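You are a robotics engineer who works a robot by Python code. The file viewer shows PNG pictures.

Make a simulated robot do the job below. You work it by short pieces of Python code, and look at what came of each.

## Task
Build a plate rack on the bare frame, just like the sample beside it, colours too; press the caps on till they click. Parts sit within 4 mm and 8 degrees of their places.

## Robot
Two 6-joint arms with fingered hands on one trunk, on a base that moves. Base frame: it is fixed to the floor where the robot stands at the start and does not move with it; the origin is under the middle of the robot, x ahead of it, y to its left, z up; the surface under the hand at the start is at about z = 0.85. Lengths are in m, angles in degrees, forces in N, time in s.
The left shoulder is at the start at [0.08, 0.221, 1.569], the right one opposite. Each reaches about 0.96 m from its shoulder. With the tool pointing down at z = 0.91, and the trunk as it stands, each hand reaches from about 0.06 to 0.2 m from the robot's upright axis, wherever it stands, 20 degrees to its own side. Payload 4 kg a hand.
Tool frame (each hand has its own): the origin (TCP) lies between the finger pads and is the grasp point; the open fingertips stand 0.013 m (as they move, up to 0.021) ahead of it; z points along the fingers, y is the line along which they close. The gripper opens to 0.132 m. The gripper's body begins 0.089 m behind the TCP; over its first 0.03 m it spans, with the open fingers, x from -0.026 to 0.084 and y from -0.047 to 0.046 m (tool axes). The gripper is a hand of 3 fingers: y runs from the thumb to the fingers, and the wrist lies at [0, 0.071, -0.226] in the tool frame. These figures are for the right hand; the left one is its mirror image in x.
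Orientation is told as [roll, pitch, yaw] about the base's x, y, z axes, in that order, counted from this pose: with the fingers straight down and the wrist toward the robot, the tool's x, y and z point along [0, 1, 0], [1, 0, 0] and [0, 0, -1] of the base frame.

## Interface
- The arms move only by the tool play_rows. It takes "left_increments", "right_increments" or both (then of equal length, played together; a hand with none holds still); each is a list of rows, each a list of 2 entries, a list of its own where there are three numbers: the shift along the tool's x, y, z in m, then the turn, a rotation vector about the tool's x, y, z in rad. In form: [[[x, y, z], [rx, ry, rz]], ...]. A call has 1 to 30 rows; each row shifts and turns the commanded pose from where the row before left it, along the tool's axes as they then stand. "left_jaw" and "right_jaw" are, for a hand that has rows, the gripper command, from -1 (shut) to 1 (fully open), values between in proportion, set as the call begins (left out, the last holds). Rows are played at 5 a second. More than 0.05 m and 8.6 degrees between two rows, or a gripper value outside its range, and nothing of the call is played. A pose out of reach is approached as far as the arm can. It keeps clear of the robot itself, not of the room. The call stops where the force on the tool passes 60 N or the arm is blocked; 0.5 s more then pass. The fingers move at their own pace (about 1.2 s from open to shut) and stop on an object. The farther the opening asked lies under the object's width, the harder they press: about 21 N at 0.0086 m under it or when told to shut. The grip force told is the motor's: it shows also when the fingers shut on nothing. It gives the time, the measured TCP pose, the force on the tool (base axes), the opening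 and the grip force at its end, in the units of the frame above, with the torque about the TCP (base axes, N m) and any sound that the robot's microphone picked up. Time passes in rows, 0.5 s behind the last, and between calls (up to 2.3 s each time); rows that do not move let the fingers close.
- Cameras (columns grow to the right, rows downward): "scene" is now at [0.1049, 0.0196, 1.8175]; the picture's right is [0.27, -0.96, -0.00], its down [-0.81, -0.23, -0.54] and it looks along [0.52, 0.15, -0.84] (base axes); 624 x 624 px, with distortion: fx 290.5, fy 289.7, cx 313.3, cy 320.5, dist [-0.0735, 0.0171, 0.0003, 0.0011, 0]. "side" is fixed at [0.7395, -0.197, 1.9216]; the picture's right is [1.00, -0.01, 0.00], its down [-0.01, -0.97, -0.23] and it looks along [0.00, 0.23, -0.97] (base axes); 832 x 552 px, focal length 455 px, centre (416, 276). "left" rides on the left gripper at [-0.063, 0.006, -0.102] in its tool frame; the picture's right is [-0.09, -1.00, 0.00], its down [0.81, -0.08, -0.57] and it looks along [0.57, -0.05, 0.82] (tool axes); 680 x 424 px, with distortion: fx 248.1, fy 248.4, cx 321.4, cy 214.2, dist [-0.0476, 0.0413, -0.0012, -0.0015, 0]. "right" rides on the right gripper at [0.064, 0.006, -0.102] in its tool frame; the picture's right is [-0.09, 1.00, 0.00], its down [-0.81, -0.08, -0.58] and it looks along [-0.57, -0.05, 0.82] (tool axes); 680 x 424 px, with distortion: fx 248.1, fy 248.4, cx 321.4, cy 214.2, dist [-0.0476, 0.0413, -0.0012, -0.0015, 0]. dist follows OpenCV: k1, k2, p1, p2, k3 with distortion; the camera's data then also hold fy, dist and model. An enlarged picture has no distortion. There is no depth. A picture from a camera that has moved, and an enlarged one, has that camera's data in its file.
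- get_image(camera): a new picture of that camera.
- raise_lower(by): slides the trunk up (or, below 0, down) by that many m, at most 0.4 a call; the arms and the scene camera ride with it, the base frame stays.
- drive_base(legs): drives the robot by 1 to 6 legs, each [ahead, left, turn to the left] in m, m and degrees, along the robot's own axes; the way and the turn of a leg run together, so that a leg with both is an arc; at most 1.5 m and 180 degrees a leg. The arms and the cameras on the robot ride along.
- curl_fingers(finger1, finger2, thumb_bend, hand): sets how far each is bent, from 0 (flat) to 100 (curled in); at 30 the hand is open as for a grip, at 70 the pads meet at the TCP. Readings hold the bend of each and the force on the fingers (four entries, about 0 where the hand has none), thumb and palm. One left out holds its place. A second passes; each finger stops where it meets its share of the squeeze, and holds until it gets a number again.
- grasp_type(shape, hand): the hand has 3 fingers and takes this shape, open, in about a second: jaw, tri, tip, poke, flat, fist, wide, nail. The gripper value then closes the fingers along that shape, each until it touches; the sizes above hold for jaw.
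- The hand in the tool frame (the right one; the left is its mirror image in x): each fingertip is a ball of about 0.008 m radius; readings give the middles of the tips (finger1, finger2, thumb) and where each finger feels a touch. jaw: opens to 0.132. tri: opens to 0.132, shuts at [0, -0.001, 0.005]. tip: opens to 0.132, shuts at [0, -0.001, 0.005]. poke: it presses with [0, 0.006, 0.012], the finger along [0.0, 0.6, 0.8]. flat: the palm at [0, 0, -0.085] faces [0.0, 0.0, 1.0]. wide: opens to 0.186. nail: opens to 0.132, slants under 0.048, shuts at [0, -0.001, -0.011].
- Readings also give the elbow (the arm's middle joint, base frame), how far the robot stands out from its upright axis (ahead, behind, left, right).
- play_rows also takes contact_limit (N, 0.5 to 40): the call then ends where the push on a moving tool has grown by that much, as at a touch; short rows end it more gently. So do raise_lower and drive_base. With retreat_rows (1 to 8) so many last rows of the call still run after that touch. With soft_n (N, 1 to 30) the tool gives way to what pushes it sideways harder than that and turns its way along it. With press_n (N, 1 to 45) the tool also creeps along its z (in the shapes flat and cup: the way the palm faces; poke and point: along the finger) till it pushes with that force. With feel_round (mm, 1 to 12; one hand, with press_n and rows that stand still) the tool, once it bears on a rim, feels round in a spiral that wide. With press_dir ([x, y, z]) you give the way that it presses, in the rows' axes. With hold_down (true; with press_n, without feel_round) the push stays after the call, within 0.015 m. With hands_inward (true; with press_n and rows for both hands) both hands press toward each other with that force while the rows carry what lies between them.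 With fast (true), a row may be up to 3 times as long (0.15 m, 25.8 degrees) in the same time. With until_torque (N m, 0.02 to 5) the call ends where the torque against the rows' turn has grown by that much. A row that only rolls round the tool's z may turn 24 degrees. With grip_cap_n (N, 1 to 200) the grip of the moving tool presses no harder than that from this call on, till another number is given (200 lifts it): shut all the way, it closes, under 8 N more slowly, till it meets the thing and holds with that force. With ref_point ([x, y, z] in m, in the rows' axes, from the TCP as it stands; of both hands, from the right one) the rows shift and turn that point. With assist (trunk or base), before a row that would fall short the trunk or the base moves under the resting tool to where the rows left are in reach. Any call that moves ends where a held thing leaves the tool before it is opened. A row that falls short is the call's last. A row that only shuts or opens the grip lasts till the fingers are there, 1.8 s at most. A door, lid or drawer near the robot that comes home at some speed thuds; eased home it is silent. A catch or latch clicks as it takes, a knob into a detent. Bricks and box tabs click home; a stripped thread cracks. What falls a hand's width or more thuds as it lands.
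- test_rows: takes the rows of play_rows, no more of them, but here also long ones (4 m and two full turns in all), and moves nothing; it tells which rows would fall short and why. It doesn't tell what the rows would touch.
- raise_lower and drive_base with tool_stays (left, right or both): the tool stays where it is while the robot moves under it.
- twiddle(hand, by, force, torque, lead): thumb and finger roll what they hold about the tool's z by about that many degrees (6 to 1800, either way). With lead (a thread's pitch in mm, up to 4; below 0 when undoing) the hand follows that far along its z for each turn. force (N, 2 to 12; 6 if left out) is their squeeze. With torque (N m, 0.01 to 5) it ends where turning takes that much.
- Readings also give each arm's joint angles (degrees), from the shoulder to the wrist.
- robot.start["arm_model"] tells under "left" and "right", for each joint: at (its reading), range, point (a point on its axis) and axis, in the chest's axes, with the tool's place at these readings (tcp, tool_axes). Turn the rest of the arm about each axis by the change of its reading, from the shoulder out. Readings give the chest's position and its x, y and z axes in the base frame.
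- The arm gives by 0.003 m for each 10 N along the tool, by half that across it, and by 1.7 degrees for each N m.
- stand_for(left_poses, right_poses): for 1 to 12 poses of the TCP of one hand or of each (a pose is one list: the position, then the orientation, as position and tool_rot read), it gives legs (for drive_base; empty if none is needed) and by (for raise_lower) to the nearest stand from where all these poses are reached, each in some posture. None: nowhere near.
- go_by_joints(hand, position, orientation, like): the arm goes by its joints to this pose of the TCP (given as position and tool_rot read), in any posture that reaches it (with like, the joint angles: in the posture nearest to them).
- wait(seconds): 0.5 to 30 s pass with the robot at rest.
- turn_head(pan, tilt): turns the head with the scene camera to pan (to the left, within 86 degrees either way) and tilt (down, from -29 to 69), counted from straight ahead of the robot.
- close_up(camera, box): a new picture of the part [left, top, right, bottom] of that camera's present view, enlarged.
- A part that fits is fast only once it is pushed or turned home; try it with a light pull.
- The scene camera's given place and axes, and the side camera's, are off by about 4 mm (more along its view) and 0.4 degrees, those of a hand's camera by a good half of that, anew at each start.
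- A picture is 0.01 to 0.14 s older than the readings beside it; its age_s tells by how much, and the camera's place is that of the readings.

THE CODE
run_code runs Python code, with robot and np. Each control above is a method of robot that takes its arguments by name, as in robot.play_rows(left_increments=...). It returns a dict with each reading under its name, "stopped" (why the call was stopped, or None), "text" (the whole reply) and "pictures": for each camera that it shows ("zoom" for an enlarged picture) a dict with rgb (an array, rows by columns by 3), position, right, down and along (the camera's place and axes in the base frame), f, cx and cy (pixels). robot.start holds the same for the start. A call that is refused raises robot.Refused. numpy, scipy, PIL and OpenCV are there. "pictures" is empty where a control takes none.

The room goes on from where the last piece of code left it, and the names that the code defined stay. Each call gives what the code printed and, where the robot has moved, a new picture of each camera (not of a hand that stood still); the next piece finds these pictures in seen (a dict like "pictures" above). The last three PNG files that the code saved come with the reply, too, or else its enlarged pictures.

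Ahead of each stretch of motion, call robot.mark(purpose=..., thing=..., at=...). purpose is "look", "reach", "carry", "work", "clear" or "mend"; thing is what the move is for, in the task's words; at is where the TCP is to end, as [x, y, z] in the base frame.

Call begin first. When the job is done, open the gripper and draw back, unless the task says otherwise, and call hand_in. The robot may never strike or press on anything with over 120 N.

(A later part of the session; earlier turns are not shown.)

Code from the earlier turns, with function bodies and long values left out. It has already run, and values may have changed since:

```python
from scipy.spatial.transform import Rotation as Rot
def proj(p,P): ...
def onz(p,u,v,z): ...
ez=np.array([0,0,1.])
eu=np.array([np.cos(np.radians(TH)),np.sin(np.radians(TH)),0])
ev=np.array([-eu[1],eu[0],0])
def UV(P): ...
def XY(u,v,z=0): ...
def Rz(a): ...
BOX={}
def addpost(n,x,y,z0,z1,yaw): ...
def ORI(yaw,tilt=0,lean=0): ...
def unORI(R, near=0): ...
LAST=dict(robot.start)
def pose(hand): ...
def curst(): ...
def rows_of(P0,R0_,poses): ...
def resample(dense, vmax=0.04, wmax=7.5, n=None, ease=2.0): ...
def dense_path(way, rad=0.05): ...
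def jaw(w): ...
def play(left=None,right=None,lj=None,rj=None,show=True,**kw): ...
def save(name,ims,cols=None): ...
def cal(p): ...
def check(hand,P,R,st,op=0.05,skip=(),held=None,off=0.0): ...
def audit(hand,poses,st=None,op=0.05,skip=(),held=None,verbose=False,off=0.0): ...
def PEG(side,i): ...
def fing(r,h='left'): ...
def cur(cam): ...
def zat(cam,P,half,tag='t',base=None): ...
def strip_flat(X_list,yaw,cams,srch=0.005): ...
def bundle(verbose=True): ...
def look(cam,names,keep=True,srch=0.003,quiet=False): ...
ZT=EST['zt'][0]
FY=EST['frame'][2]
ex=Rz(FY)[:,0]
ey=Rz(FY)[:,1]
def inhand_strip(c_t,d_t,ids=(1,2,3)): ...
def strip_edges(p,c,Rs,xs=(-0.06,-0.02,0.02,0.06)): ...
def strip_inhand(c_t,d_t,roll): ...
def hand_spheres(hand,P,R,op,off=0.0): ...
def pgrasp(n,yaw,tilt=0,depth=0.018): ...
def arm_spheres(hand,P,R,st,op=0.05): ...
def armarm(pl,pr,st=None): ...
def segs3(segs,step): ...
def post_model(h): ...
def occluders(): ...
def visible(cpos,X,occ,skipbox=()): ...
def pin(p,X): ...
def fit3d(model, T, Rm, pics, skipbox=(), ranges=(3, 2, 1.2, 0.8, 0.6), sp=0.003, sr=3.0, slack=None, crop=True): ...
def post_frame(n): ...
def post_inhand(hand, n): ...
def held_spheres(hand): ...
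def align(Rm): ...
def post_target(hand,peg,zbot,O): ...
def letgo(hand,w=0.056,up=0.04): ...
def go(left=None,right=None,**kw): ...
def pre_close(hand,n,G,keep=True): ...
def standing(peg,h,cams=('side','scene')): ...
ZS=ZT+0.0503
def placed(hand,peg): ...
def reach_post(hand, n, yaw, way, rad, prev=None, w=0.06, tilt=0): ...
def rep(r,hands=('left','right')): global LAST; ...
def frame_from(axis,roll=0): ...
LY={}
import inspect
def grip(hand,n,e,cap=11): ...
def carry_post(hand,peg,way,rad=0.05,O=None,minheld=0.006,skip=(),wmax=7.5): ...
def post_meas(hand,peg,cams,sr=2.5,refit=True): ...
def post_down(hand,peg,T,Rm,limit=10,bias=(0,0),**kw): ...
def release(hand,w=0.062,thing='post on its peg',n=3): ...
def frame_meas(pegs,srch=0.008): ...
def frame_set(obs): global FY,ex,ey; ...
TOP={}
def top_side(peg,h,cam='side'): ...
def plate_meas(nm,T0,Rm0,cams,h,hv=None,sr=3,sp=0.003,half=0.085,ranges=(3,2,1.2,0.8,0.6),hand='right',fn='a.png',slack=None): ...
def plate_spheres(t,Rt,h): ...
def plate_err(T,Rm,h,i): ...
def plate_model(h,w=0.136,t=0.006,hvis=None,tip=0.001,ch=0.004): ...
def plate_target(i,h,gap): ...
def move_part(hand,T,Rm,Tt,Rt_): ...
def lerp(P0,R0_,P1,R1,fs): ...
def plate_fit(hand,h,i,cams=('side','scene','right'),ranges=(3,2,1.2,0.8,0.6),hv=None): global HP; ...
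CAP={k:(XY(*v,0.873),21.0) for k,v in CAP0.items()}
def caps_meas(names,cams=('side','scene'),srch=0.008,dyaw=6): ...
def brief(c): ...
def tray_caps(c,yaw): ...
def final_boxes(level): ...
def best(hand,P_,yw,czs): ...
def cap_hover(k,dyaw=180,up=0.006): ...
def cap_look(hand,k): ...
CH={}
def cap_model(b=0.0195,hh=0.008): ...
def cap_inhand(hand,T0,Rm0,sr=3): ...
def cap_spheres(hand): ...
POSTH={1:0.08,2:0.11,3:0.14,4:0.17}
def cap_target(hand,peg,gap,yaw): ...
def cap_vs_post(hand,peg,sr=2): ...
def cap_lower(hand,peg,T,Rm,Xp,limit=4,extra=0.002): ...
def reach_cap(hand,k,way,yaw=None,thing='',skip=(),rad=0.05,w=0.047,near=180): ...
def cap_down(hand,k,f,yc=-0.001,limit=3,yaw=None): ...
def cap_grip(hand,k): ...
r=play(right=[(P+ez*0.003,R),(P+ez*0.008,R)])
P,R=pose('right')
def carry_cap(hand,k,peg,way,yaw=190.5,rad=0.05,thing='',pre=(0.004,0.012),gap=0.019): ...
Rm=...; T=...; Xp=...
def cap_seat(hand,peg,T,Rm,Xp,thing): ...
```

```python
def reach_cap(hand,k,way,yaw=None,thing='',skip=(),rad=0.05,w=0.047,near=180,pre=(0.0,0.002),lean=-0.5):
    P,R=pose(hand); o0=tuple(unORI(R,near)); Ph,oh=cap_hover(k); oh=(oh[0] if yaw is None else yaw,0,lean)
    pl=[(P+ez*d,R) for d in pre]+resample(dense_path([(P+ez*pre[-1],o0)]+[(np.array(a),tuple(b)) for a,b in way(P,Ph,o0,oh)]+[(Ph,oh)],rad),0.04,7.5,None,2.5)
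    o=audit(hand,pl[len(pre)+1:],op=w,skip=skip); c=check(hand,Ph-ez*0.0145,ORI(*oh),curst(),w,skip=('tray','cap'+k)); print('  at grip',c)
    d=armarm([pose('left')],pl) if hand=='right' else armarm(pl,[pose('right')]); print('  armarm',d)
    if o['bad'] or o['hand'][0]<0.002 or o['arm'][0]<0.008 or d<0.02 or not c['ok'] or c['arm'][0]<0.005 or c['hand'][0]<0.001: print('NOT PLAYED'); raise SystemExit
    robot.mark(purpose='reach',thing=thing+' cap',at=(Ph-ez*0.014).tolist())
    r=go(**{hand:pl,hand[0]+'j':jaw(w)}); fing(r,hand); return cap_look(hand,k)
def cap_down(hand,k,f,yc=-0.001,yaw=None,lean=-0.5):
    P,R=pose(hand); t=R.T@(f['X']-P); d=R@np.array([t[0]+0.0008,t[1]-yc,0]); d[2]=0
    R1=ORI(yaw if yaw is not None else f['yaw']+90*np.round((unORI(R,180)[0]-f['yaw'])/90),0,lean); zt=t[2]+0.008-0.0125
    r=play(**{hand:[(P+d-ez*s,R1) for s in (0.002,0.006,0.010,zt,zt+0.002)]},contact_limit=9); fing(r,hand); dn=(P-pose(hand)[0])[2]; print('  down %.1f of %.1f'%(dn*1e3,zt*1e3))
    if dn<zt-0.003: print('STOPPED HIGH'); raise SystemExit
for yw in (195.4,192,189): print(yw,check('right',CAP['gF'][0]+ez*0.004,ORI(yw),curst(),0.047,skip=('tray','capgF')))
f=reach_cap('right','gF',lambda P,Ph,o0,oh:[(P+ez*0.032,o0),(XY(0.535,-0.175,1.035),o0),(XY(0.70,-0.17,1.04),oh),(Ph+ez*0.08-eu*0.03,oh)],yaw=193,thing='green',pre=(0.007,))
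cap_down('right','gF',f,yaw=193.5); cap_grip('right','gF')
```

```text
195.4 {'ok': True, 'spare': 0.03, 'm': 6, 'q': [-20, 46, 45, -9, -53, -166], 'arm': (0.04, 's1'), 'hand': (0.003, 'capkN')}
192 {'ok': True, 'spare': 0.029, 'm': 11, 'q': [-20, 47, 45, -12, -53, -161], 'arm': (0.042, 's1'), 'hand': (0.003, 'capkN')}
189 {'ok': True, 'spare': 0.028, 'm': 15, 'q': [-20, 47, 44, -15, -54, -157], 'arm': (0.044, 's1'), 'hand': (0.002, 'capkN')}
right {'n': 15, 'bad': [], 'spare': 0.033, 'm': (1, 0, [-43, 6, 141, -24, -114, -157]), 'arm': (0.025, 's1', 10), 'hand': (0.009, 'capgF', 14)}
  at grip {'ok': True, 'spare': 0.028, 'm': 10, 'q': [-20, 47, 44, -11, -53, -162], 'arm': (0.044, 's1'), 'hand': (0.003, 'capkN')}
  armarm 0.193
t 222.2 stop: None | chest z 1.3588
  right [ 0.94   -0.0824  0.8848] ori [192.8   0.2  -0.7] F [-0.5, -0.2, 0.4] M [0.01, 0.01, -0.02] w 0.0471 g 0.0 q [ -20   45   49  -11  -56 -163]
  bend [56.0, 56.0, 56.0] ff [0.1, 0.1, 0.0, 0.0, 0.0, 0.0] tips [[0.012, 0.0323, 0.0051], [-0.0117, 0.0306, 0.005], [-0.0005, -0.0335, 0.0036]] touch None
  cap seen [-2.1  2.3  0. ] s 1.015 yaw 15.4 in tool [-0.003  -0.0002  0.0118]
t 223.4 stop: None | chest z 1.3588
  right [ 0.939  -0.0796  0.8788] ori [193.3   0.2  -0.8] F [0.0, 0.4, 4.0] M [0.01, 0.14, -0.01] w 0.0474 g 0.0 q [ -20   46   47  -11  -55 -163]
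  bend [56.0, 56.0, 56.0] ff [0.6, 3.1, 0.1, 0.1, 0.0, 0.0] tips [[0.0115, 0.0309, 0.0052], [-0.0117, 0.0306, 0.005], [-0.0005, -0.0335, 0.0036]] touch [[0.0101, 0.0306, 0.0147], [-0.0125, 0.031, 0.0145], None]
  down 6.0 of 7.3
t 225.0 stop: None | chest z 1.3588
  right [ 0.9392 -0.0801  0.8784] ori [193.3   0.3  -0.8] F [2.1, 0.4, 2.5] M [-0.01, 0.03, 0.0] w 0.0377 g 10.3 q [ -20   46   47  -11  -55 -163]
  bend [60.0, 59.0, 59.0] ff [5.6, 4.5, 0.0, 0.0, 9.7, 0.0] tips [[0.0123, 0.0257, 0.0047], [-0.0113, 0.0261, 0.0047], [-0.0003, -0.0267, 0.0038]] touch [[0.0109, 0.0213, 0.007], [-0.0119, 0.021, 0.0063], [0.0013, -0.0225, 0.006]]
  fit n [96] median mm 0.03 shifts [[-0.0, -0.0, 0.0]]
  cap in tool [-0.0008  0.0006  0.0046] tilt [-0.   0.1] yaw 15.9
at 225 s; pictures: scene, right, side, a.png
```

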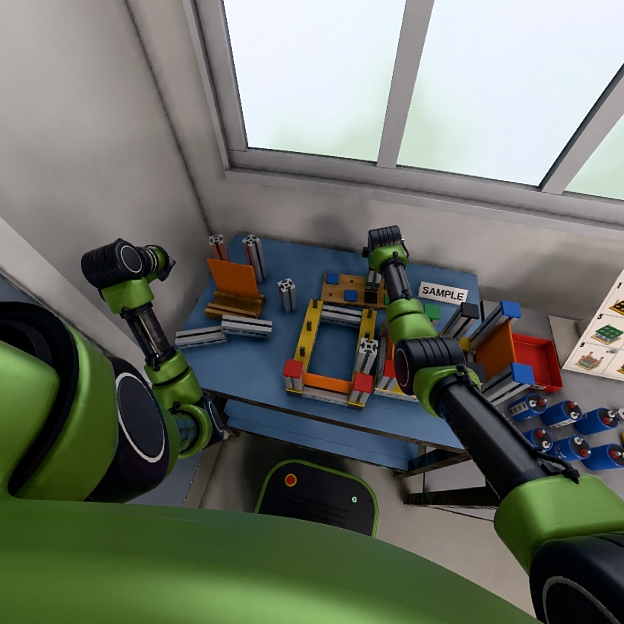

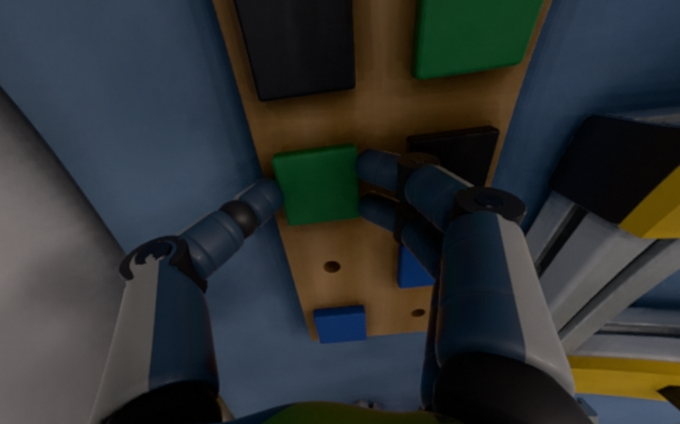

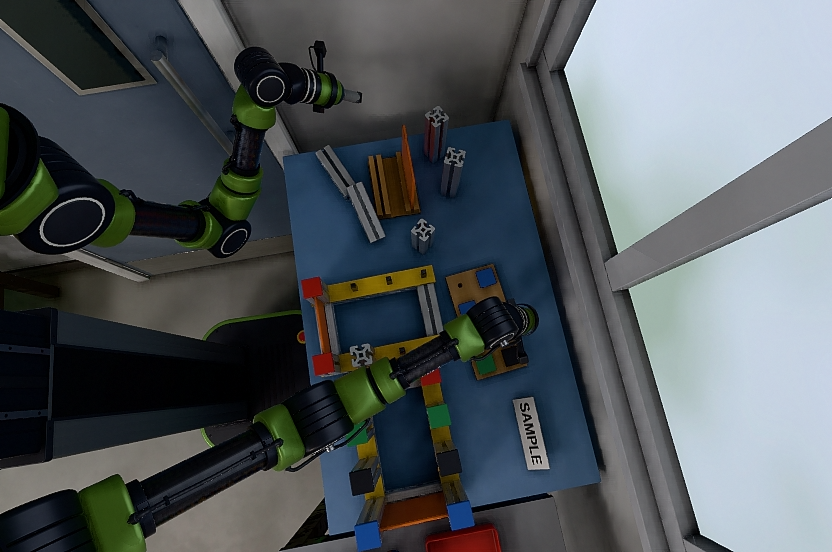

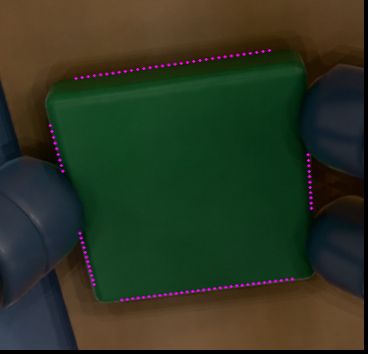

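```python
def unload(hand,pl):
    # rows count from the commanded pose, which lies deeper than the read one while the tool presses
    F=LAST[hand+'_ft_force'][2]; d=ez*(F/1900 if F>1.5 else 0)
    return [(p_+d*min(1,(i+1)/2),r_) for i,(p_,r_) in enumerate(pl)]
def go(left=None,right=None,rel=False,**kw):
    if rel:
        if left is not None: left=unload('left',left)
        if right is not None: right=unload('right',right)
    a={}
    if left is not None: a['left_increments']=rows_of(*pose('left'),left)
    if right is not None: a['right_increments']=rows_of(*pose('right'),right)
    t=robot.test_rows(**a)
    if 'every row' not in t['text']: print('NOT PLAYED',t['text']); raise SystemExit
    return play(left=left,right=right,**kw)
for fn in ('reach_cap','carry_cap'):
    s=inspect.getsource(globals()[fn]).replace("go(**{hand:pl","go(rel=True,**{hand:pl"); exec(s)
def cap_down(hand,k,f,yc=-0.001,yaw=None,lean=-0.5):
    P,R=pose(hand); t=R.T@(f['X']-P); d=R@np.array([t[0]+0.0008,t[1]-yc,0]); d[2]=0
    R1=ORI(yaw if yaw is not None else f['yaw']+90*np.round((unORI(R,180)[0]-f['yaw'])/90),0,lean); zt=t[2]+0.008-0.0125
    r=play(**{hand:[(P+d-ez*s,R1) for s in (zt*0.15,zt*0.45,zt*0.78,zt,zt+0.002)]},contact_limit=9); fing(r,hand); dn=(P-pose(hand)[0])[2]; print('  down %.1f of %.1f'%(dn*1e3,zt*1e3))
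    if dn<zt-0.003: print('STOPPED HIGH'); raise SystemExit
top_side('R2',0.11)
T,Rm,Xp=carry_cap('right','gF','R2',lambda P,Ph,o0,oh:[(P+ez*0.10-eu*0.02,o0),(np.r_[(0.5*P+0.5*Ph)[:2],Ph[2]+0.01],oh)],thing='green',yaw=188)
```

```text
R2 side off along/across [0.11 0.69] yaw -0.35 score 5.89
right {'n': 12, 'bad': [], 'spare': 0.049, 'm': (3, 10, [-35, 16, 131, -23, -112, -161]), 'arm': (0.023, 's1', 3), 'hand': (0.019, 'PR2', 11), 'held': (0.004, 'PR2', 11)}
  armarm 0.263
t 228.5 stop: None | chest z 1.361
  right [ 0.6287 -0.1474  1.043 ] ori [187.9  -0.1  -0.5] F [-0.2, -0.8, -0.3] M [-0.04, 0.0, -0.01] w 0.0373 g 9.8 q [ -35   14  133  -23 -111 -160]
  bend [60.0, 59.0, 59.0] ff [4.7, 4.1, 0.0, 0.1, 8.7, 0.0] tips [[0.0123, 0.0257, 0.0047], [-0.0113, 0.0261, 0.0047], [0.0004, -0.0267, 0.0046]] touch [[0.0102, 0.0201, 0.0048], [-0.0116, 0.0199, 0.0053], [0.0002, -0.0205, 0.0041]]
  fit n [99] median mm 0.08 shifts [[-0.0, 0.0, 0.0]]
  fit n [134] median mm 0.02 shifts [[-0.0, 0.0, 0.0]]
  post seen [-1.7  1.8  0.9] | stub off along/across [-0.79 -3.44] gap 20.6 rot [ 2.1 -0.2  0.2] in tool [-0.001   0.0013  0.0016]
at 229 s; pictures: scene, right, side, a.png
```

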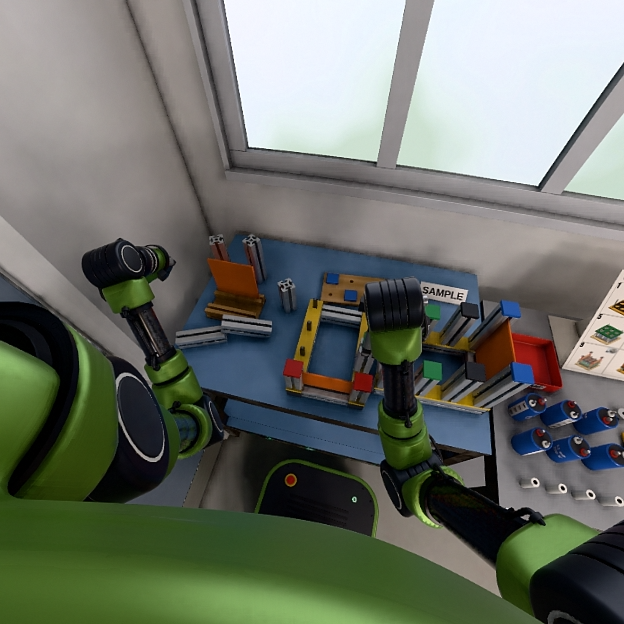

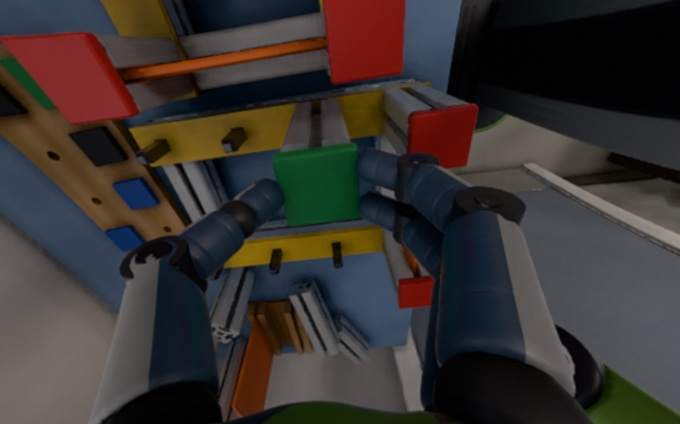

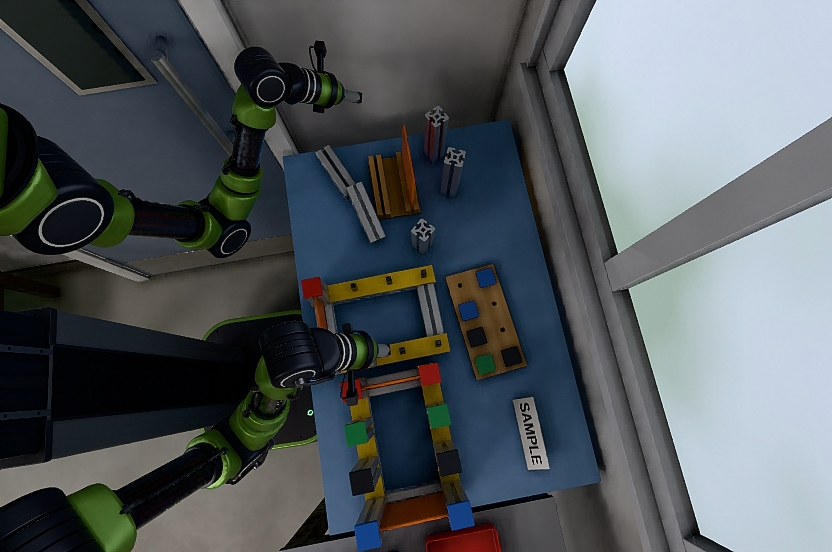

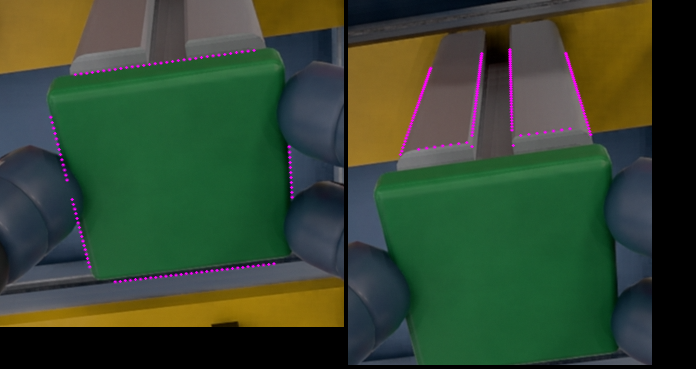

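```python
s=inspect.getsource(cap_vs_post).replace("ranges=(2.5,1.5,0.8,0.6),sr=sr","ranges=rg,sr=sr").replace("def cap_vs_post(hand,peg,sr=2)","def cap_vs_post(hand,peg,sr=2,rg=(1.0,0.7,0.5,0.4))"); exec(s)
CH['right']=(np.array([-0.0008,0.0006,0.0046]),ORI(193.3,0.3,-0.8).T@Rz(15.9))
T,Rm,Xp=cap_vs_post('right','R2')
```

```text
fit n [59] median mm 0.02 shifts [[-0.0, -0.0, 0.0]]
  fit n [115] median mm 0.02 shifts [[-0.0, 0.0, 0.0]]
  post seen [-1.7  1.7  0. ] | stub off along/across [-0.58 -5.58] gap 20.2 rot [ 0.4 -0.4  0.1] in tool [0.0007 0.0011 0.0029]
at 229 s; pictures: a.png
```

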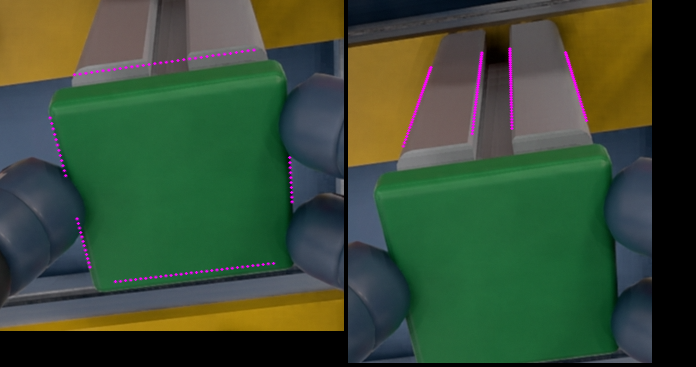

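```python
def likeness(p,T):
    uv=proj(p,T)[0].astype(int); im=p['rgb'].astype(np.float32); c0=np.median(im[uv[1]-25:uv[1]+25,uv[0]-25:uv[0]+25].reshape(-1,3),0)
    if c0.max()-c0.min()>0.3*c0.max():
        ch=lambda a:a/(a.sum(-1,keepdims=True)+12); d=np.linalg.norm(ch(im)-ch(c0),axis=2); g=np.clip(1.25-d/0.16,0,1)
    else:
        d=np.maximum(im.mean(2)-c0.mean(),0)/40+np.abs((im[...,2]-im[...,0])-(c0[2]-c0[0]))/30; g=np.clip(1.25-d,0,1)
    q=dict(p); q['rgb']=np.repeat((g*200).astype(np.uint8)[...,None],3,2); return q
def cap_fit(p,T,Rm,sr):
    sk=[k for k in BOX if k.startswith(('cap','tray'))]
    T,Rm,i1=fit3d(cap_model(),T,Rm,[likeness(p,T)],sk,ranges=(4,2.5,1.5,0.8),sr=sr,sp=0.005,slack=[1e-5])
    T,Rm,i2=fit3d(cap_model(),T,Rm,[p],sk,ranges=(0.7,0.5,0.4),sr=sr/2,sp=0.002,slack=[1e-5]); return T,Rm,i1+i2
def cap_vs_post(hand,peg,sr=1.5):
    P,R=pose(hand); t,Rt=CH[hand]; T,Rm=P+R@t,R@Rt; X,yw=TOP[peg]; h=POSTH[int(peg[1])]
    p=cal(zat(hand,T-ez*0.025,0.045))
    T,Rm,ims=cap_fit(p,T,Rm,sr); CH[hand]=(R.T@(T-P),R.T@Rm)
    BOX['tmp']=(T-Rm[:,2]*0.004,np.array([0.021,0.021,0.005]),Rm)
    try:
        def pm(c):
            a,b=post_model(h)(c); k=a[:,2]>-0.075; return a[k],b[k]
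        def pm0(c):
            a,b=pm(c); k=(a[:,2]==0); return np.vstack([a,a[k],a[k]]),np.vstack([b,b[k],b[k]])
        Xp,Rp,im2=fit3d(pm0,X,Rz(yw),[p],('P'+peg,),ranges=(3,2,1.2,0.8,0.6),sr=0.4,sp=0.003,slack=[1e-5])
    finally: BOX.pop('tmp')
    save('a.png',ims+im2)
    S=T-Rm[:,2]*0.018; d=S-Xp; a=np.degrees(Rot.from_matrix(Rm@Rz(-(yw+90*np.round((np.degrees(np.arctan2(Rm[1,0],Rm[0,0]))-yw)/90)))).as_rotvec())
    print('  post seen',np.round((Xp-X)*1e3,1),'| stub off along/across',np.round(np.array([d@ex,d@ey])*1e3,2),'gap %.1f'%((T[2]-0.008-Xp[2])*1e3),'rot',np.round([a@ex,a@ey,a[2]],1),'in tool',CH[hand][0])
    return T,Rm,Xp
CH['right']=(np.array([-0.0008,0.0006,0.0046]),ORI(193.3,0.3,-0.8).T@Rz(15.9))
T,Rm,Xp=cap_vs_post('right','R2')
p=cal(zat('side',T,0.03)); save('b.png',[p['rgb']])
print(cur('right')['position'],pose('right')[0]+pose('right')[1]@np.array([0.064,0.006,-0.102]))
```

```text
fit n [95] median mm 0.04 shifts [[-0.0, 0.0, 0.0]]
  fit n [97] median mm 0.02 shifts [[-0.0, -0.0, 0.0]]
  fit n [162] median mm 0.02 shifts [[-0.0, 0.0, 0.0]]
  post seen [-1.7  1.8  0.9] | stub off along/across [-0.54 -3.69] gap 19.6 rot [ 0.1 -0.7  0.1] in tool [-0.0014  0.0012  0.0026]
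[ 0.6311 -0.2103  1.1459] [ 0.6325 -0.2117  1.1449]
at 229 s; pictures: a.png, b.png
```

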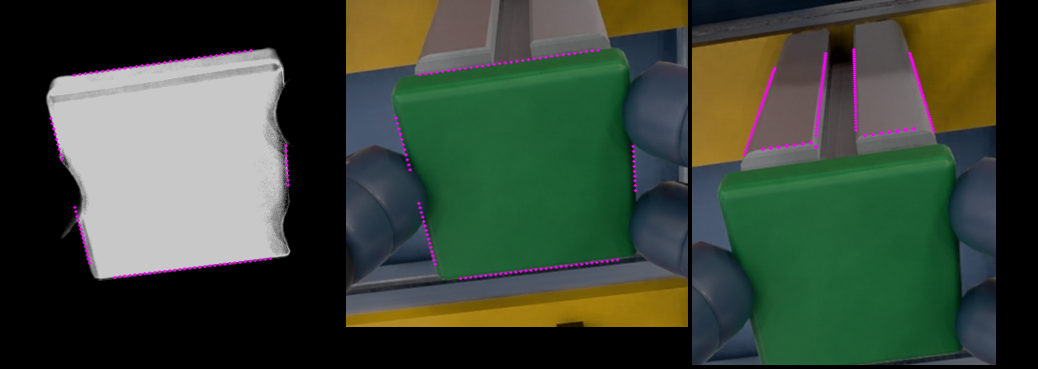

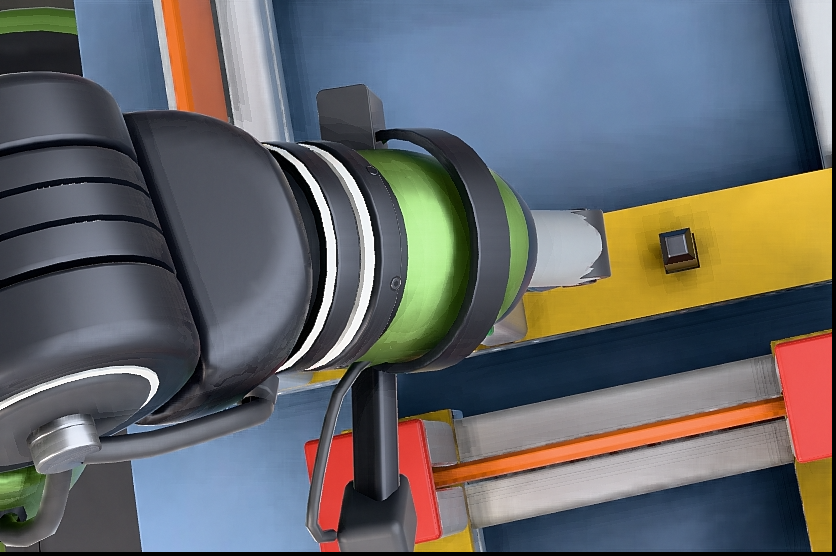

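```python
def cap_lower(hand,peg,T,Rm,Xp,limit=4,extra=0.002):
    P,R=pose(hand); yw=TOP[peg][1]; y0=np.degrees(np.arctan2(Rm[1,0],Rm[0,0])); Rt_=Rz(yw+90*np.round((y0-yw)/90))
    gap=T[2]-0.008-Xp[2]; P1,R1=move_part(hand,T,Rm,np.r_[Xp[:2],T[2]],Rt_)
    ds=[0.0005,0.002]+list(np.arange(0.005,gap+extra-0.001,0.003))+[gap+extra]
    r=play(**{hand:[(P1-ez*d,R1) for d in ds]},contact_limit=limit); fing(r,hand); print('  down %.1f of %.1f'%((P-pose(hand)[0])[2]*1e3,gap*1e3)); return r
def cap_seat(hand,peg,T,Rm,Xp,thing):
    P0=pose(hand)[0]; gap=T[2]-0.008-Xp[2]
    r=cap_lower(hand,peg,T,Rm,Xp,limit=5,extra=0.0); P,R=pose(hand)
    if (P0-P)[2]<gap-0.0055: print('STOPPED HIGH'); raise SystemExit
    robot.mark(purpose='work',thing='press the %s cap till it clicks'%thing,at=(P-ez*0.003).tolist())
    h0=r.get('heard')
    r=play(**{hand:[(P,R)]*4},grip_cap_n=12,press_n=16); fing(r,hand)
    if not (r.get('heard') or h0): print('NO CLICK'); raise SystemExit
    cap_pull(hand,peg,thing)
def cap_pull(hand,peg,thing):
    r=LAST; P,R=pose(hand); i0=zat(hand,P-ez*0.02,0.045)['rgb']; Fz=r[hand+'_ft_force'][2]; up=Fz/1900+0.0035
    robot.mark(purpose='work',thing='light pull on the %s cap'%thing,at=(P+ez*0.005).tolist())
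    r=play(**{hand:[(P+ez*up*0.55,R),(P+ez*up,R)]},grip_cap_n=10); P,R=pose(hand); i1=zat(hand,P-ez*0.02,0.045)['rgb']; save('b.png',[i0,i1])
    if r[hand+'_grip_width']>0.034: r=play(**{hand:[(P-ez*0.0035,R)]})
    X=PEG(peg[0],int(peg[1])); addpost('P'+peg,X[0],X[1],ZS,ZS+POSTH[int(peg[1])]+0.008,FY)
cap_seat('right','R2',T,Rm,Xp,'green')
```

```text
t 230.4 stop: None | chest z 1.3611
  right [ 0.6291 -0.145   1.024 ] ori [187.5   0.2  -1.4] F [0.3, -0.4, 2.0] M [0.01, 0.01, -0.02] w 0.0377 g 10.4 q [ -35   12  131  -22 -108 -159]
  extra {'heard': 'snap'}
  bend [60.0, 59.0, 59.0] ff [4.9, 4.4, 0.0, 0.0, 9.4, 0.0] tips [[0.0123, 0.0257, 0.0047], [-0.0113, 0.0261, 0.0047], [0.0001, -0.0259, 0.0028]] touch [[0.0112, 0.0201, 0.0042], [-0.0122, 0.0209, 0.0035], [0.0008, -0.0203, 0.0039]]
  down 19.0 of 19.6
t 231.5 stop: None | chest z 1.3608
  right [ 0.6296 -0.1432  1.0217] ori [187.5   0.2  -1.1] F [-0.9, -1.5, 14.4] M [0.0, 0.03, 0.03] w 0.0381 g 11.6 q [ -35   12  131  -22 -108 -158]
  bend [60.0, 59.0, 59.0] ff [7.1, 6.6, 0.1, 0.0, 12.3, 0.0] tips [[0.0118, 0.025, 0.0034], [-0.0113, 0.0261, 0.0047], [0.0001, -0.0259, 0.0028]] touch [[0.0112, 0.0207, 0.0038], [-0.012, 0.0212, 0.0039], [-0.0001, -0.0194, 0.0029]]
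t 232.4 stop: None | chest z 1.3607
  right [ 0.628  -0.1426  1.0271] ori [187.5   0.3  -1.1] F [1.6, -0.7, -1.8] M [-0.03, -0.07, -0.01] w 0.037 g 10.4 q [ -35   12  131  -23 -109 -159]
t 232.9 stop: None | chest z 1.3608
  right [ 0.6297 -0.1416  1.0247] ori [187.5   0.3  -1.2] F [-0.1, -0.1, -1.4] M [-0.04, 0.0, 0.0] w 0.037 g 9.8 q [ -35   12  131  -23 -108 -159]
at 233 s; pictures: scene, right, side, b.png
```

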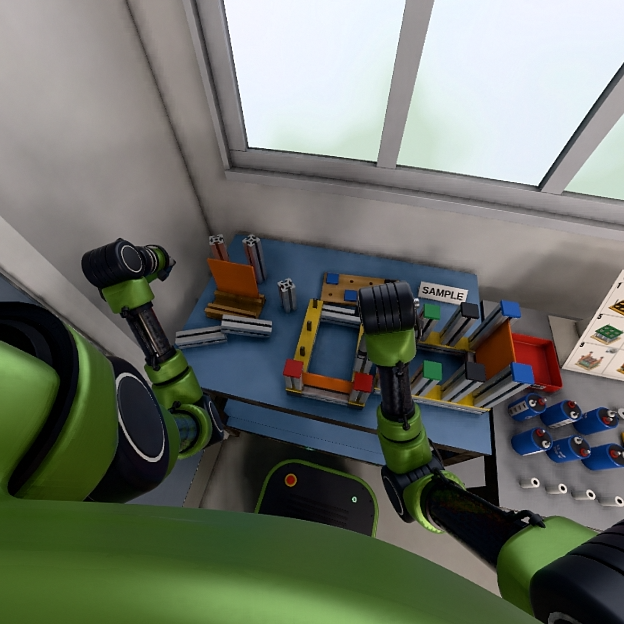

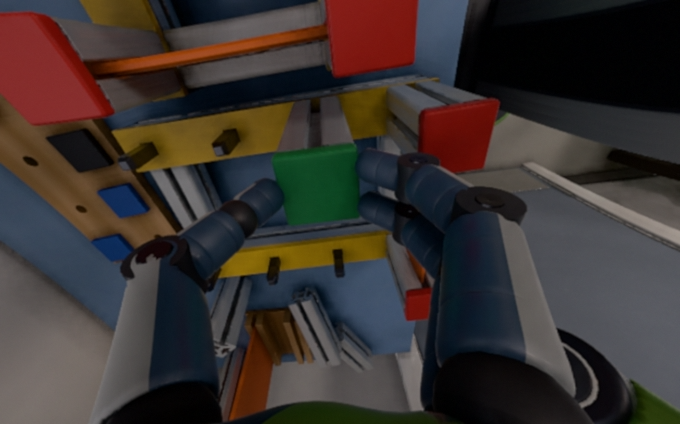

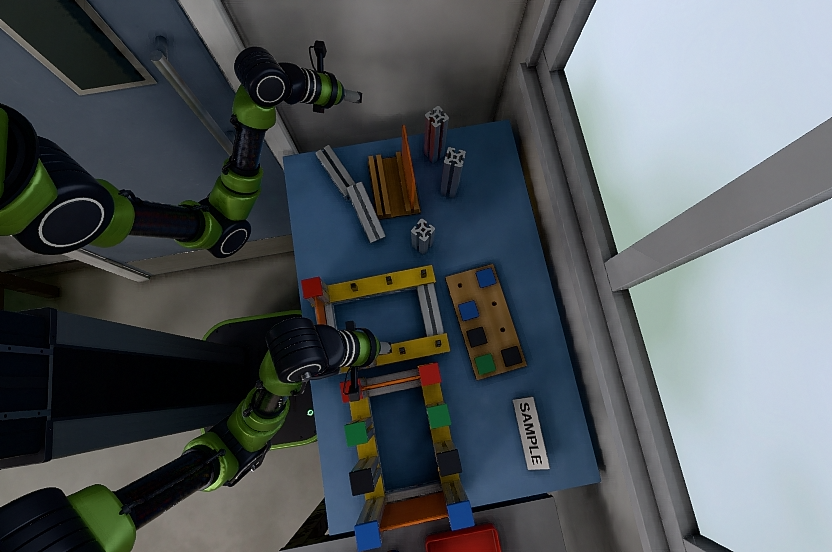

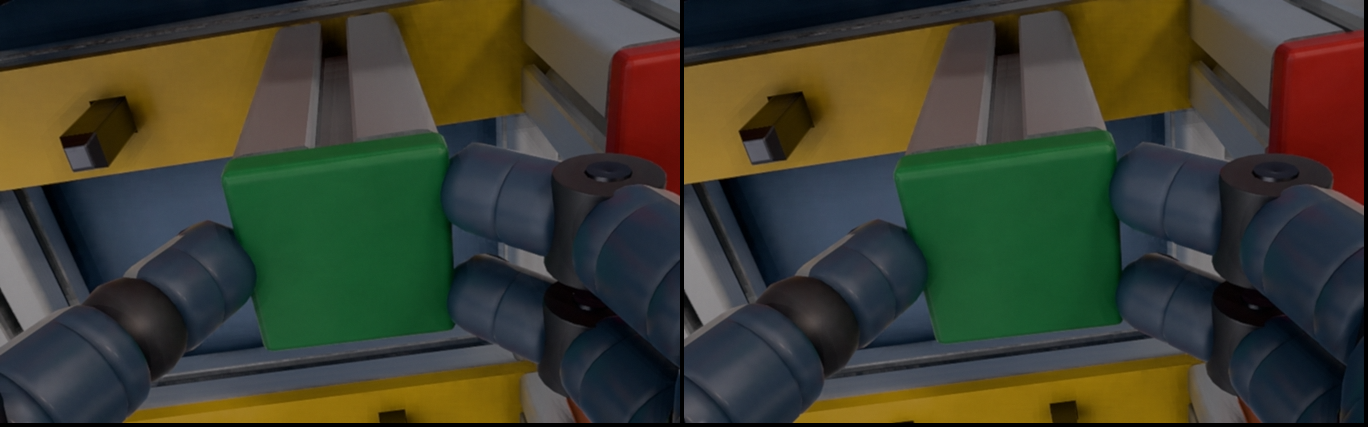

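```python
x,y,h,cz=curst()
def post_model2(hh):
    # both ends
    f=post_model(hh); F=np.diag([1.,-1,-1])
    def g(c):
        a,b=f(c); c2=F@(c+np.array([0,0,hh])); a2,b2=f(c2); k=(a2[:,2]<-hh+1e-6)|(a2[:,2]==0)
        if c2[2]>0.02: k&=(a2[:,2]<-hh+1e-6)|(np.abs(a2[:,:2]).max(1)>0.0155)
        return np.vstack([a,(a2[k]@F)-np.array([0,0,hh])]),np.vstack([b,b2[k]@F])
    return g
LY['X2']=LY['X2n']; T,Rm=LY['X2']; BOX['X2']=(T-Rm[:,2]*0.07,np.array([0.02,0.02,0.07]),Rm)
pa=cal(zat('side',XY(0.588,0.22,0.88),0.085)); save('c.png',[pa['rgb']])
T1=XY(0.562,0.291,ZT+0.02); R1=frame_from(T1-XY(0.6135,0.161,ZT+0.02))
C=T1-R1[:,2]*0.07; pics=[cal(zat(c,C,0.085)) for c in ('side','left','scene')]
T,Rm,ims=fit3d(post_model2(0.14),T1,R1,pics,('X1',),ranges=(3,2,1.2,0.8),sp=0.004,sr=0.6,slack=[0.0002,0.003,0.0003]); save('a.png',ims)
print(UV(T),UV(T-Rm[:,2]*0.14),'yaw',np.degrees(np.arctan2(Rm[1,2],Rm[0,2])),'pitch',np.degrees(np.arcsin(Rm[2,2])),'roll',np.degrees(np.arcsin(Rm[2,0])))
LY['X1']=(T,Rm); BOX['X1']=(T-Rm[:,2]*0.07,np.array([0.02,0.02,0.07]),Rm)
save('b.png',[zat('left',T,0.04)['rgb']])
```

```text
fit n [266, 249, 433] median mm 0.37 shifts [[-0.0, -0.0, -0.0], [-0.2, -0.4, -1.3], [0.1, 0.1, 0.0]]
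[0.5625 0.2895 0.8702] [0.616  0.1603 0.874 ] yaw 121.40272422564564 pitch -1.5404077753397343 roll 0.1745548944500035
at 233 s; pictures: c.png, a.png, b.png
```

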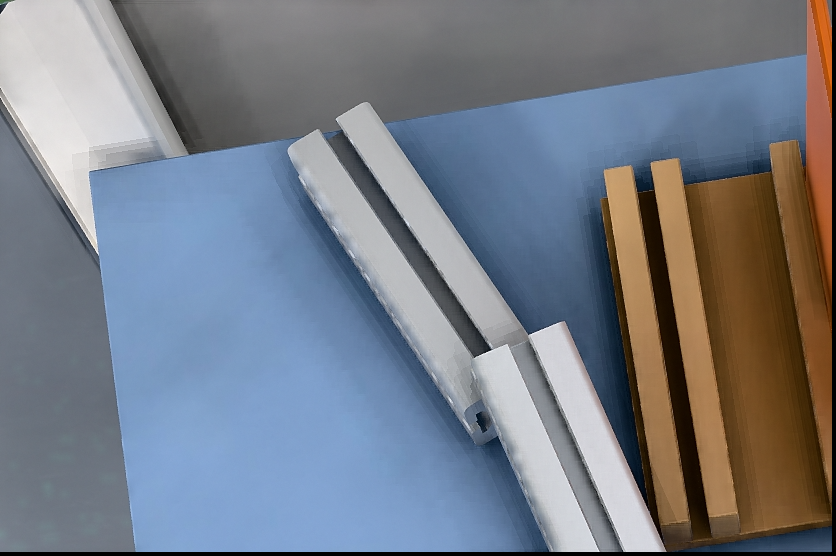

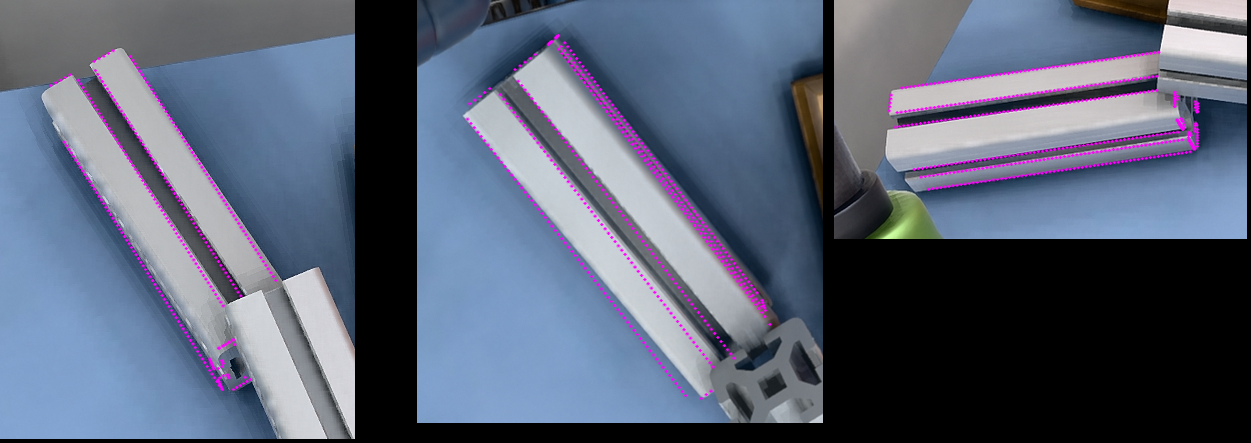

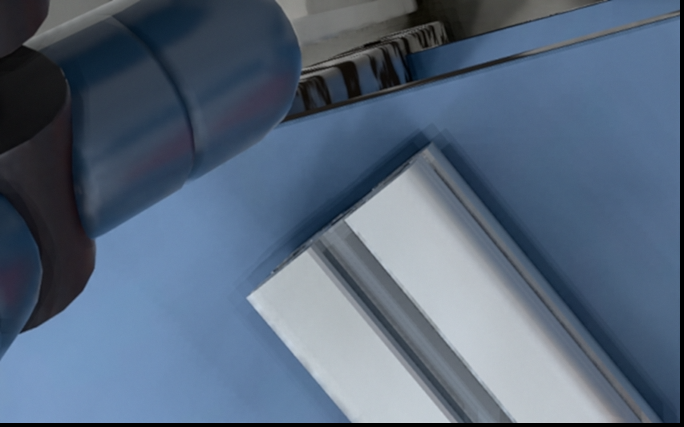

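```python
a=onz(pa,328,124,ZT+0.04); b=onz(pa,482,353,ZT+0.04); T1=a-ez*0.02; R1=frame_from(a-b)
T,Rm,ims=fit3d(post_model2(0.14),T1,R1,pics,('X1',),ranges=(2,1.2,0.8),sp=0.004,sr=1.5,slack=[0.0002,0.003,0.0003]); save('a.png',ims)
print(UV(T),UV(T-Rm[:,2]*0.14),'yaw',np.degrees(np.arctan2(Rm[1,2],Rm[0,2])),'pitch',np.degrees(np.arcsin(Rm[2,2])),'roll',np.degrees(np.arcsin(Rm[2,0])))
LY['X1']=(T,Rm); BOX['X1']=(T-Rm[:,2]*0.07,np.array([0.02,0.02,0.07]),Rm)
def side_grasp(T,Rm,alpha,s,d):
    a=np.radians(alpha); z=-np.cos(a)*Rm[:,2]+np.sin(a)*Rm[:,1]; yv=-Rm[:,0]; R=np.c_[np.cross(yv,z),yv,z]
    return T-Rm[:,2]*s-Rm[:,1]*d-z*0.0045,R
def on_peg(peg,h,zb): return PEG(peg[0],int(peg[1]))+ez*(zb+h),Rz(FY-90)
for cz2 in (1.36,1.42,1.48,1.54):
    st=(x,y,h,cz2); print('chest',cz2)
    G,R=side_grasp(*LY['X2'],63,0.026,0.0108); print(' X2',np.round(unORI(R,180)),brief(check('left',G,R,st,0.054,skip=('X2',))))
    for al,s_ in ((63,0.026),(63,0.045),(70,0.04),(70,0.055),(80,0.045)):
        G,R=side_grasp(*LY['X1'],al,s_,0.0105); print(' X1',al,s_,np.round(unORI(R,180)),brief(check('left',G,R,st,0.054,skip=('X1','X2'))))
        G,R=side_grasp(*on_peg('L3',0.14,ZS),al,s_,0.0105); print('    L3',brief(check('left',G,R,st,0.054)),brief(check('left',G+ez*0.06,R,st,0.054))[:3])
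    G,R=side_grasp(*on_peg('R3',0.14,ZS),63,0.026,0.0108); print(' R3',np.round(unORI(R,100)),brief(check('left',G,R,st,0.054)),brief(check('left',G+ez*0.06,R,st,0.054))[:3])
    G,R=side_grasp(*on_peg('L2',0.11,ZS),63,0.026,0.0108); print(' L2',brief(check('left',G,R,st,0.054)),brief(check('left',G+ez*0.06,R,st,0.054))[:3])
```

```text
fit n [291, 421, 445] median mm 0.17 shifts [[-0.0, -0.0, 0.0], [0.1, -1.4, -3.7], [0.1, 0.0, 0.0]]
[0.5617 0.2893 0.8704] [0.6187 0.1615 0.8706] yaw 122.94763597843259 pitch -0.04263798878106513 roll 0.7587626615534468
chest 1.36
 X2 [205.  10.  -2.] (-6, 0.311, [27, 1, 123, 14, -87, 178], (0.138, 'table'), (0.017, 'holder'))
 X1 63 0.026 [213.  27.   1.] (8, 0.248, [58, 3, 110, 40, -86, 164], (-0.026, 'door'), (-0.01, 'door'))
    L3 (7, 0.403, [-5, -23, 140, 40, -58, 71], (0.092, 'PL1'), (0.055, 'PL1')) (0, 0.445, [-5, -18, 147, 36, -68, 80])
 X1 63 0.045 [213.  27.   1.] (6, 0.256, [56, 1, 112, 39, -85, 166], (-0.016, 'door'), (-0.0, 'door'))
    L3 (10, 0.388, [-5, -25, 137, 41, -55, 68], (0.076, 'PL1'), (0.037, 'PL1')) (2, 0.433, [-5, -20, 145, 37, -65, 77])
 X1 70 0.04 [213.  20.   1.] (6, 0.27, [53, 0, 115, 32, -83, 166], (0.0, 'door'), (0.016, 'table'))
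    L3 (11, 0.378, [-5, -27, 136, 47, -47, 58], (0.062, 'PL1'), (0.028, 'PL1')) (3, 0.425, [-5, -24, 144, 40, -55, 68])
 X1 70 0.055 [213.  20.   1.] (5, 0.276, [51, -1, 116, 31, -83, 167], (0.014, 'door'), (0.016, 'table'))
    L3 (14, 0.366, [-5, -28, 133, 49, -45, 55], (0.05, 'PL1'), (0.014, 'PL1')) (5, 0.414, [-5, -25, 142, 41, -53, 65])
 X1 80 0.045 [213.  10.   1.] (6, 0.291, [46, -2, 119, 21, -81, 166], (0.041, 'door'), (0.018, 'table'))
    L3 (17, 0.347, [-6, -30, 130, 62, -36, 35], (0.038, 'PL1'), (-0.002, 'PL1')) (8, 0.398, [-6, -29, 139, 51, -42, 49])
 R3 [100. -63.   0.] (16, 0.352, [-39, -11, 131, 1, -50, 107], (0.092, 'PL1'), (0.017, 'PR2')) (10, 0.388, [-39, -6, 137, 1, -62, 108])
 L2 (4, 0.421, [-10, -40, 143, 42, -45, 64], (0.109, 'PL1'), (0.017, 'PL1')) (-5, 0.474, [-10, -37, 152, 35, -54, 74])
chest 1.42
 X2 [205.  10.  -2.] (-3, 0.276, [27, -3, 116, 14, -77, 175], (0.142, 'handle'), (0.017, 'holder'))
 X1 63 0.026 [213.  27.   1.] (14, 0.211, [58, 1, 102, 41, -78, 158], (-0.026, 'door'), (-0.01, 'door'))
    L3 (16, 0.356, [-5, -26, 131, 45, -50, 61], (0.092, 'PL1'), (0.055, 'PL1')) (7, 0.403, [-5, -23, 140, 40, -58, 71])
 X1 63 0.045 [213.  27.   1.] (12, 0.218, [56, -1, 104, 40, -77, 160], (-0.016, 'door'), (-0.0, 'door'))
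    L3 (19, 0.34, [-5, -27, 128, 47, -47, 58], (0.076, 'PL1'), (0.037, 'PL1')) (10, 0.388, [-5, -25, 137, 41, -55, 68])
 X1 70 0.04 [213.  20.   1.] (12, 0.233, [53, -2, 107, 33, -75, 160], (0.0, 'door'), (0.016, 'table'))
    L3 (21, 0.328, [-5, -29, 126, 55, -40, 46], (0.062, 'PL1'), (0.028, 'PL1')) (11, 0.378, [-5, -27, 136, 47, -47, 58])
 X1 70 0.055 [213.  20.   1.] (10, 0.238, [51, -3, 108, 32, -74, 162], (0.014, 'door'), (0.016, 'table'))
    L3 (23, 0.315, [-5, -29, 124, 58, -39, 42], (0.05, 'PL1'), (0.014, 'PL1')) (14, 0.366, [-5, -28, 133, 49, -45, 55])
 X1 80 0.045 [213.  10.   1.] (10, 0.253, [46, -4, 111, 22, -71, 162], (0.041, 'door'), (0.018, 'table'))
    L3 (27, 0.294, [-6, -30, 120, 76, -32, 18], (0.038, 'PL1'), (-0.002, 'PL1')) (17, 0.347, [-6, -30, 130, 62, -36, 35])
 R3 [100. -63.   0.] (24, 0.311, [-39, -14, 123, 1, -39, 107], (0.092, 'PR1'), (0.017, 'PR2')) (16, 0.352, [-39, -11, 131, 1, -50, 107])
 L2 (14, 0.366, [-10, -40, 133, 50, -38, 53], (0.109, 'PL1'), (0.017, 'PL1')) (4, 0.421, [-10, -40, 143, 42, -45, 64])
chest 1.48
 X2 [205.  10.  -2.] (-1, 0.237, [27, -5, 108, 15, -67, 173], (0.143, 'handle'), (0.017, 'holder'))
 X1 63 0.026 [213.  27.   1.] (21, 0.169, [58, 1, 92, 43, -71, 151], (-0.026, 'door'), (-0.01, 'door'))
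    L3 (25, 0.305, [-5, -27, 122, 53, -43, 51], (0.092, 'PL1'), (0.055, 'PL1')) (16, 0.356, [-5, -26, 131, 45, -50, 61])
 X1 63 0.045 [213.  27.   1.] (19, 0.176, [56, -1, 94, 42, -69, 153], (-0.016, 'door'), (-0.0, 'door'))
    L3 (28, 0.288, [-5, -27, 119, 55, -41, 47], (0.076, 'PL1'), (0.037, 'PL1')) (19, 0.34, [-5, -27, 128, 47, -47, 58])
 X1 70 0.04 [213.  20.   1.] (18, 0.191, [53, -3, 98, 35, -67, 154], (0.0, 'door'), (0.016, 'table'))
    L3 (31, 0.275, [-5, -28, 116, 66, -35, 32], (0.062, 'PL1'), (0.028, 'PL1')) (21, 0.328, [-5, -29, 126, 55, -40, 46])
 X1 70 0.055 [213.  20.   1.] (16, 0.196, [51, -4, 99, 34, -66, 156], (0.014, 'door'), (0.016, 'table'))
    L3 (34, 0.262, [-5, -28, 113, 70, -34, 28], (0.05, 'PL1'), (0.014, 'PL1')) (23, 0.315, [-5, -29, 124, 58, -39, 42])
 X1 80 0.045 [213.  10.   1.] (14, 0.211, [46, -5, 102, 24, -62, 158], (0.041, 'door'), (0.018, 'table'))
    L3 (38, 0.24, [-6, -28, 108, 91, -31, 0], (0.038, 'PL1'), (-0.002, 'PL1')) (27, 0.294, [-6, -30, 120, 76, -32, 18])
 R3 [100. -63.   0.] (33, 0.265, [-39, -16, 114, 1, -29, 107], (0.092, 'PR1'), (0.017, 'PR2')) (24, 0.311, [-39, -14, 123, 1, -39, 107])
 L2 (24, 0.31, [-10, -39, 123, 61, -33, 40], (0.109, 'PL1'), (0.017, 'PL1')) (14, 0.366, [-10, -40, 133, 50, -38, 53])
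chest 1.54
 X2 [205.  10.  -2.] (2, 0.193, [27, -5, 98, 16, -57, 170], (0.143, 'handle'), (0.017, 'holder'))
 X1 63 0.026 [213.  27.   1.] (29, 0.125, [58, 2, 81, 46, -63, 143], (-0.026, 'door'), (-0.01, 'door'))
    L3 (36, 0.252, [-5, -26, 111, 62, -38, 38], (0.092, 'PL1'), (0.055, 'PL1')) (25, 0.305, [-5, -27, 122, 53, -43, 51])
 X1 63 0.045 [213.  27.   1.] (27, 0.131, [56, 0, 82, 45, -62, 145], (-0.016, 'door'), (-0.0, 'door'))
    L3 (40, 0.235, [-5, -25, 107, 66, -36, 33], (0.076, 'PL1'), (0.037, 'PL1')) (28, 0.288, [-5, -27, 119, 55, -41, 47])
 X1 70 0.04 [213.  20.   1.] (25, 0.146, [53, -2, 87, 39, -59, 147], (0.0, 'door'), (0.016, 'table'))
    L3 (40, 0.221, [-5, -26, 104, 80, -32, 15], (0.062, 'PL1'), (0.028, 'PL1')) (31, 0.275, [-5, -28, 116, 66, -35, 32])
 X1 70 0.055 [213.  20.   1.] (23, 0.15, [51, -3, 88, 38, -57, 149], (0.014, 'door'), (0.016, 'table'))
    L3 (41, 0.207, [-5, -25, 101, 84, -32, 11], (0.05, 'PL1'), (0.014, 'PL1')) (34, 0.262, [-5, -28, 113, 70, -34, 28])
 X1 80 0.045 [213.  10.   1.] (19, 0.166, [46, -5, 91, 27, -53, 153], (0.041, 'door'), (0.018, 'table'))
    L3 (41, 0.184, [-6, -25, 96, 106, -33, -17], (0.038, 'PL1'), (-0.002, 'PL1')) (38, 0.24, [-6, -28, 108, 91, -31, 0])
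 R3 [100. -63.   0.] (44, 0.216, [-39, -15, 103, 2, -19, 106], (0.092, 'PR1'), (0.017, 'PR2')) (33, 0.265, [-39, -16, 114, 1, -29, 107])
 L2 (30, 0.253, [-10, -36, 111, 75, -29, 24], (0.109, 'PL1'), (0.017, 'PL1')) (24, 0.31, [-10, -39, 123, 61, -33, 40])
at 233 s; pictures: a.png
```

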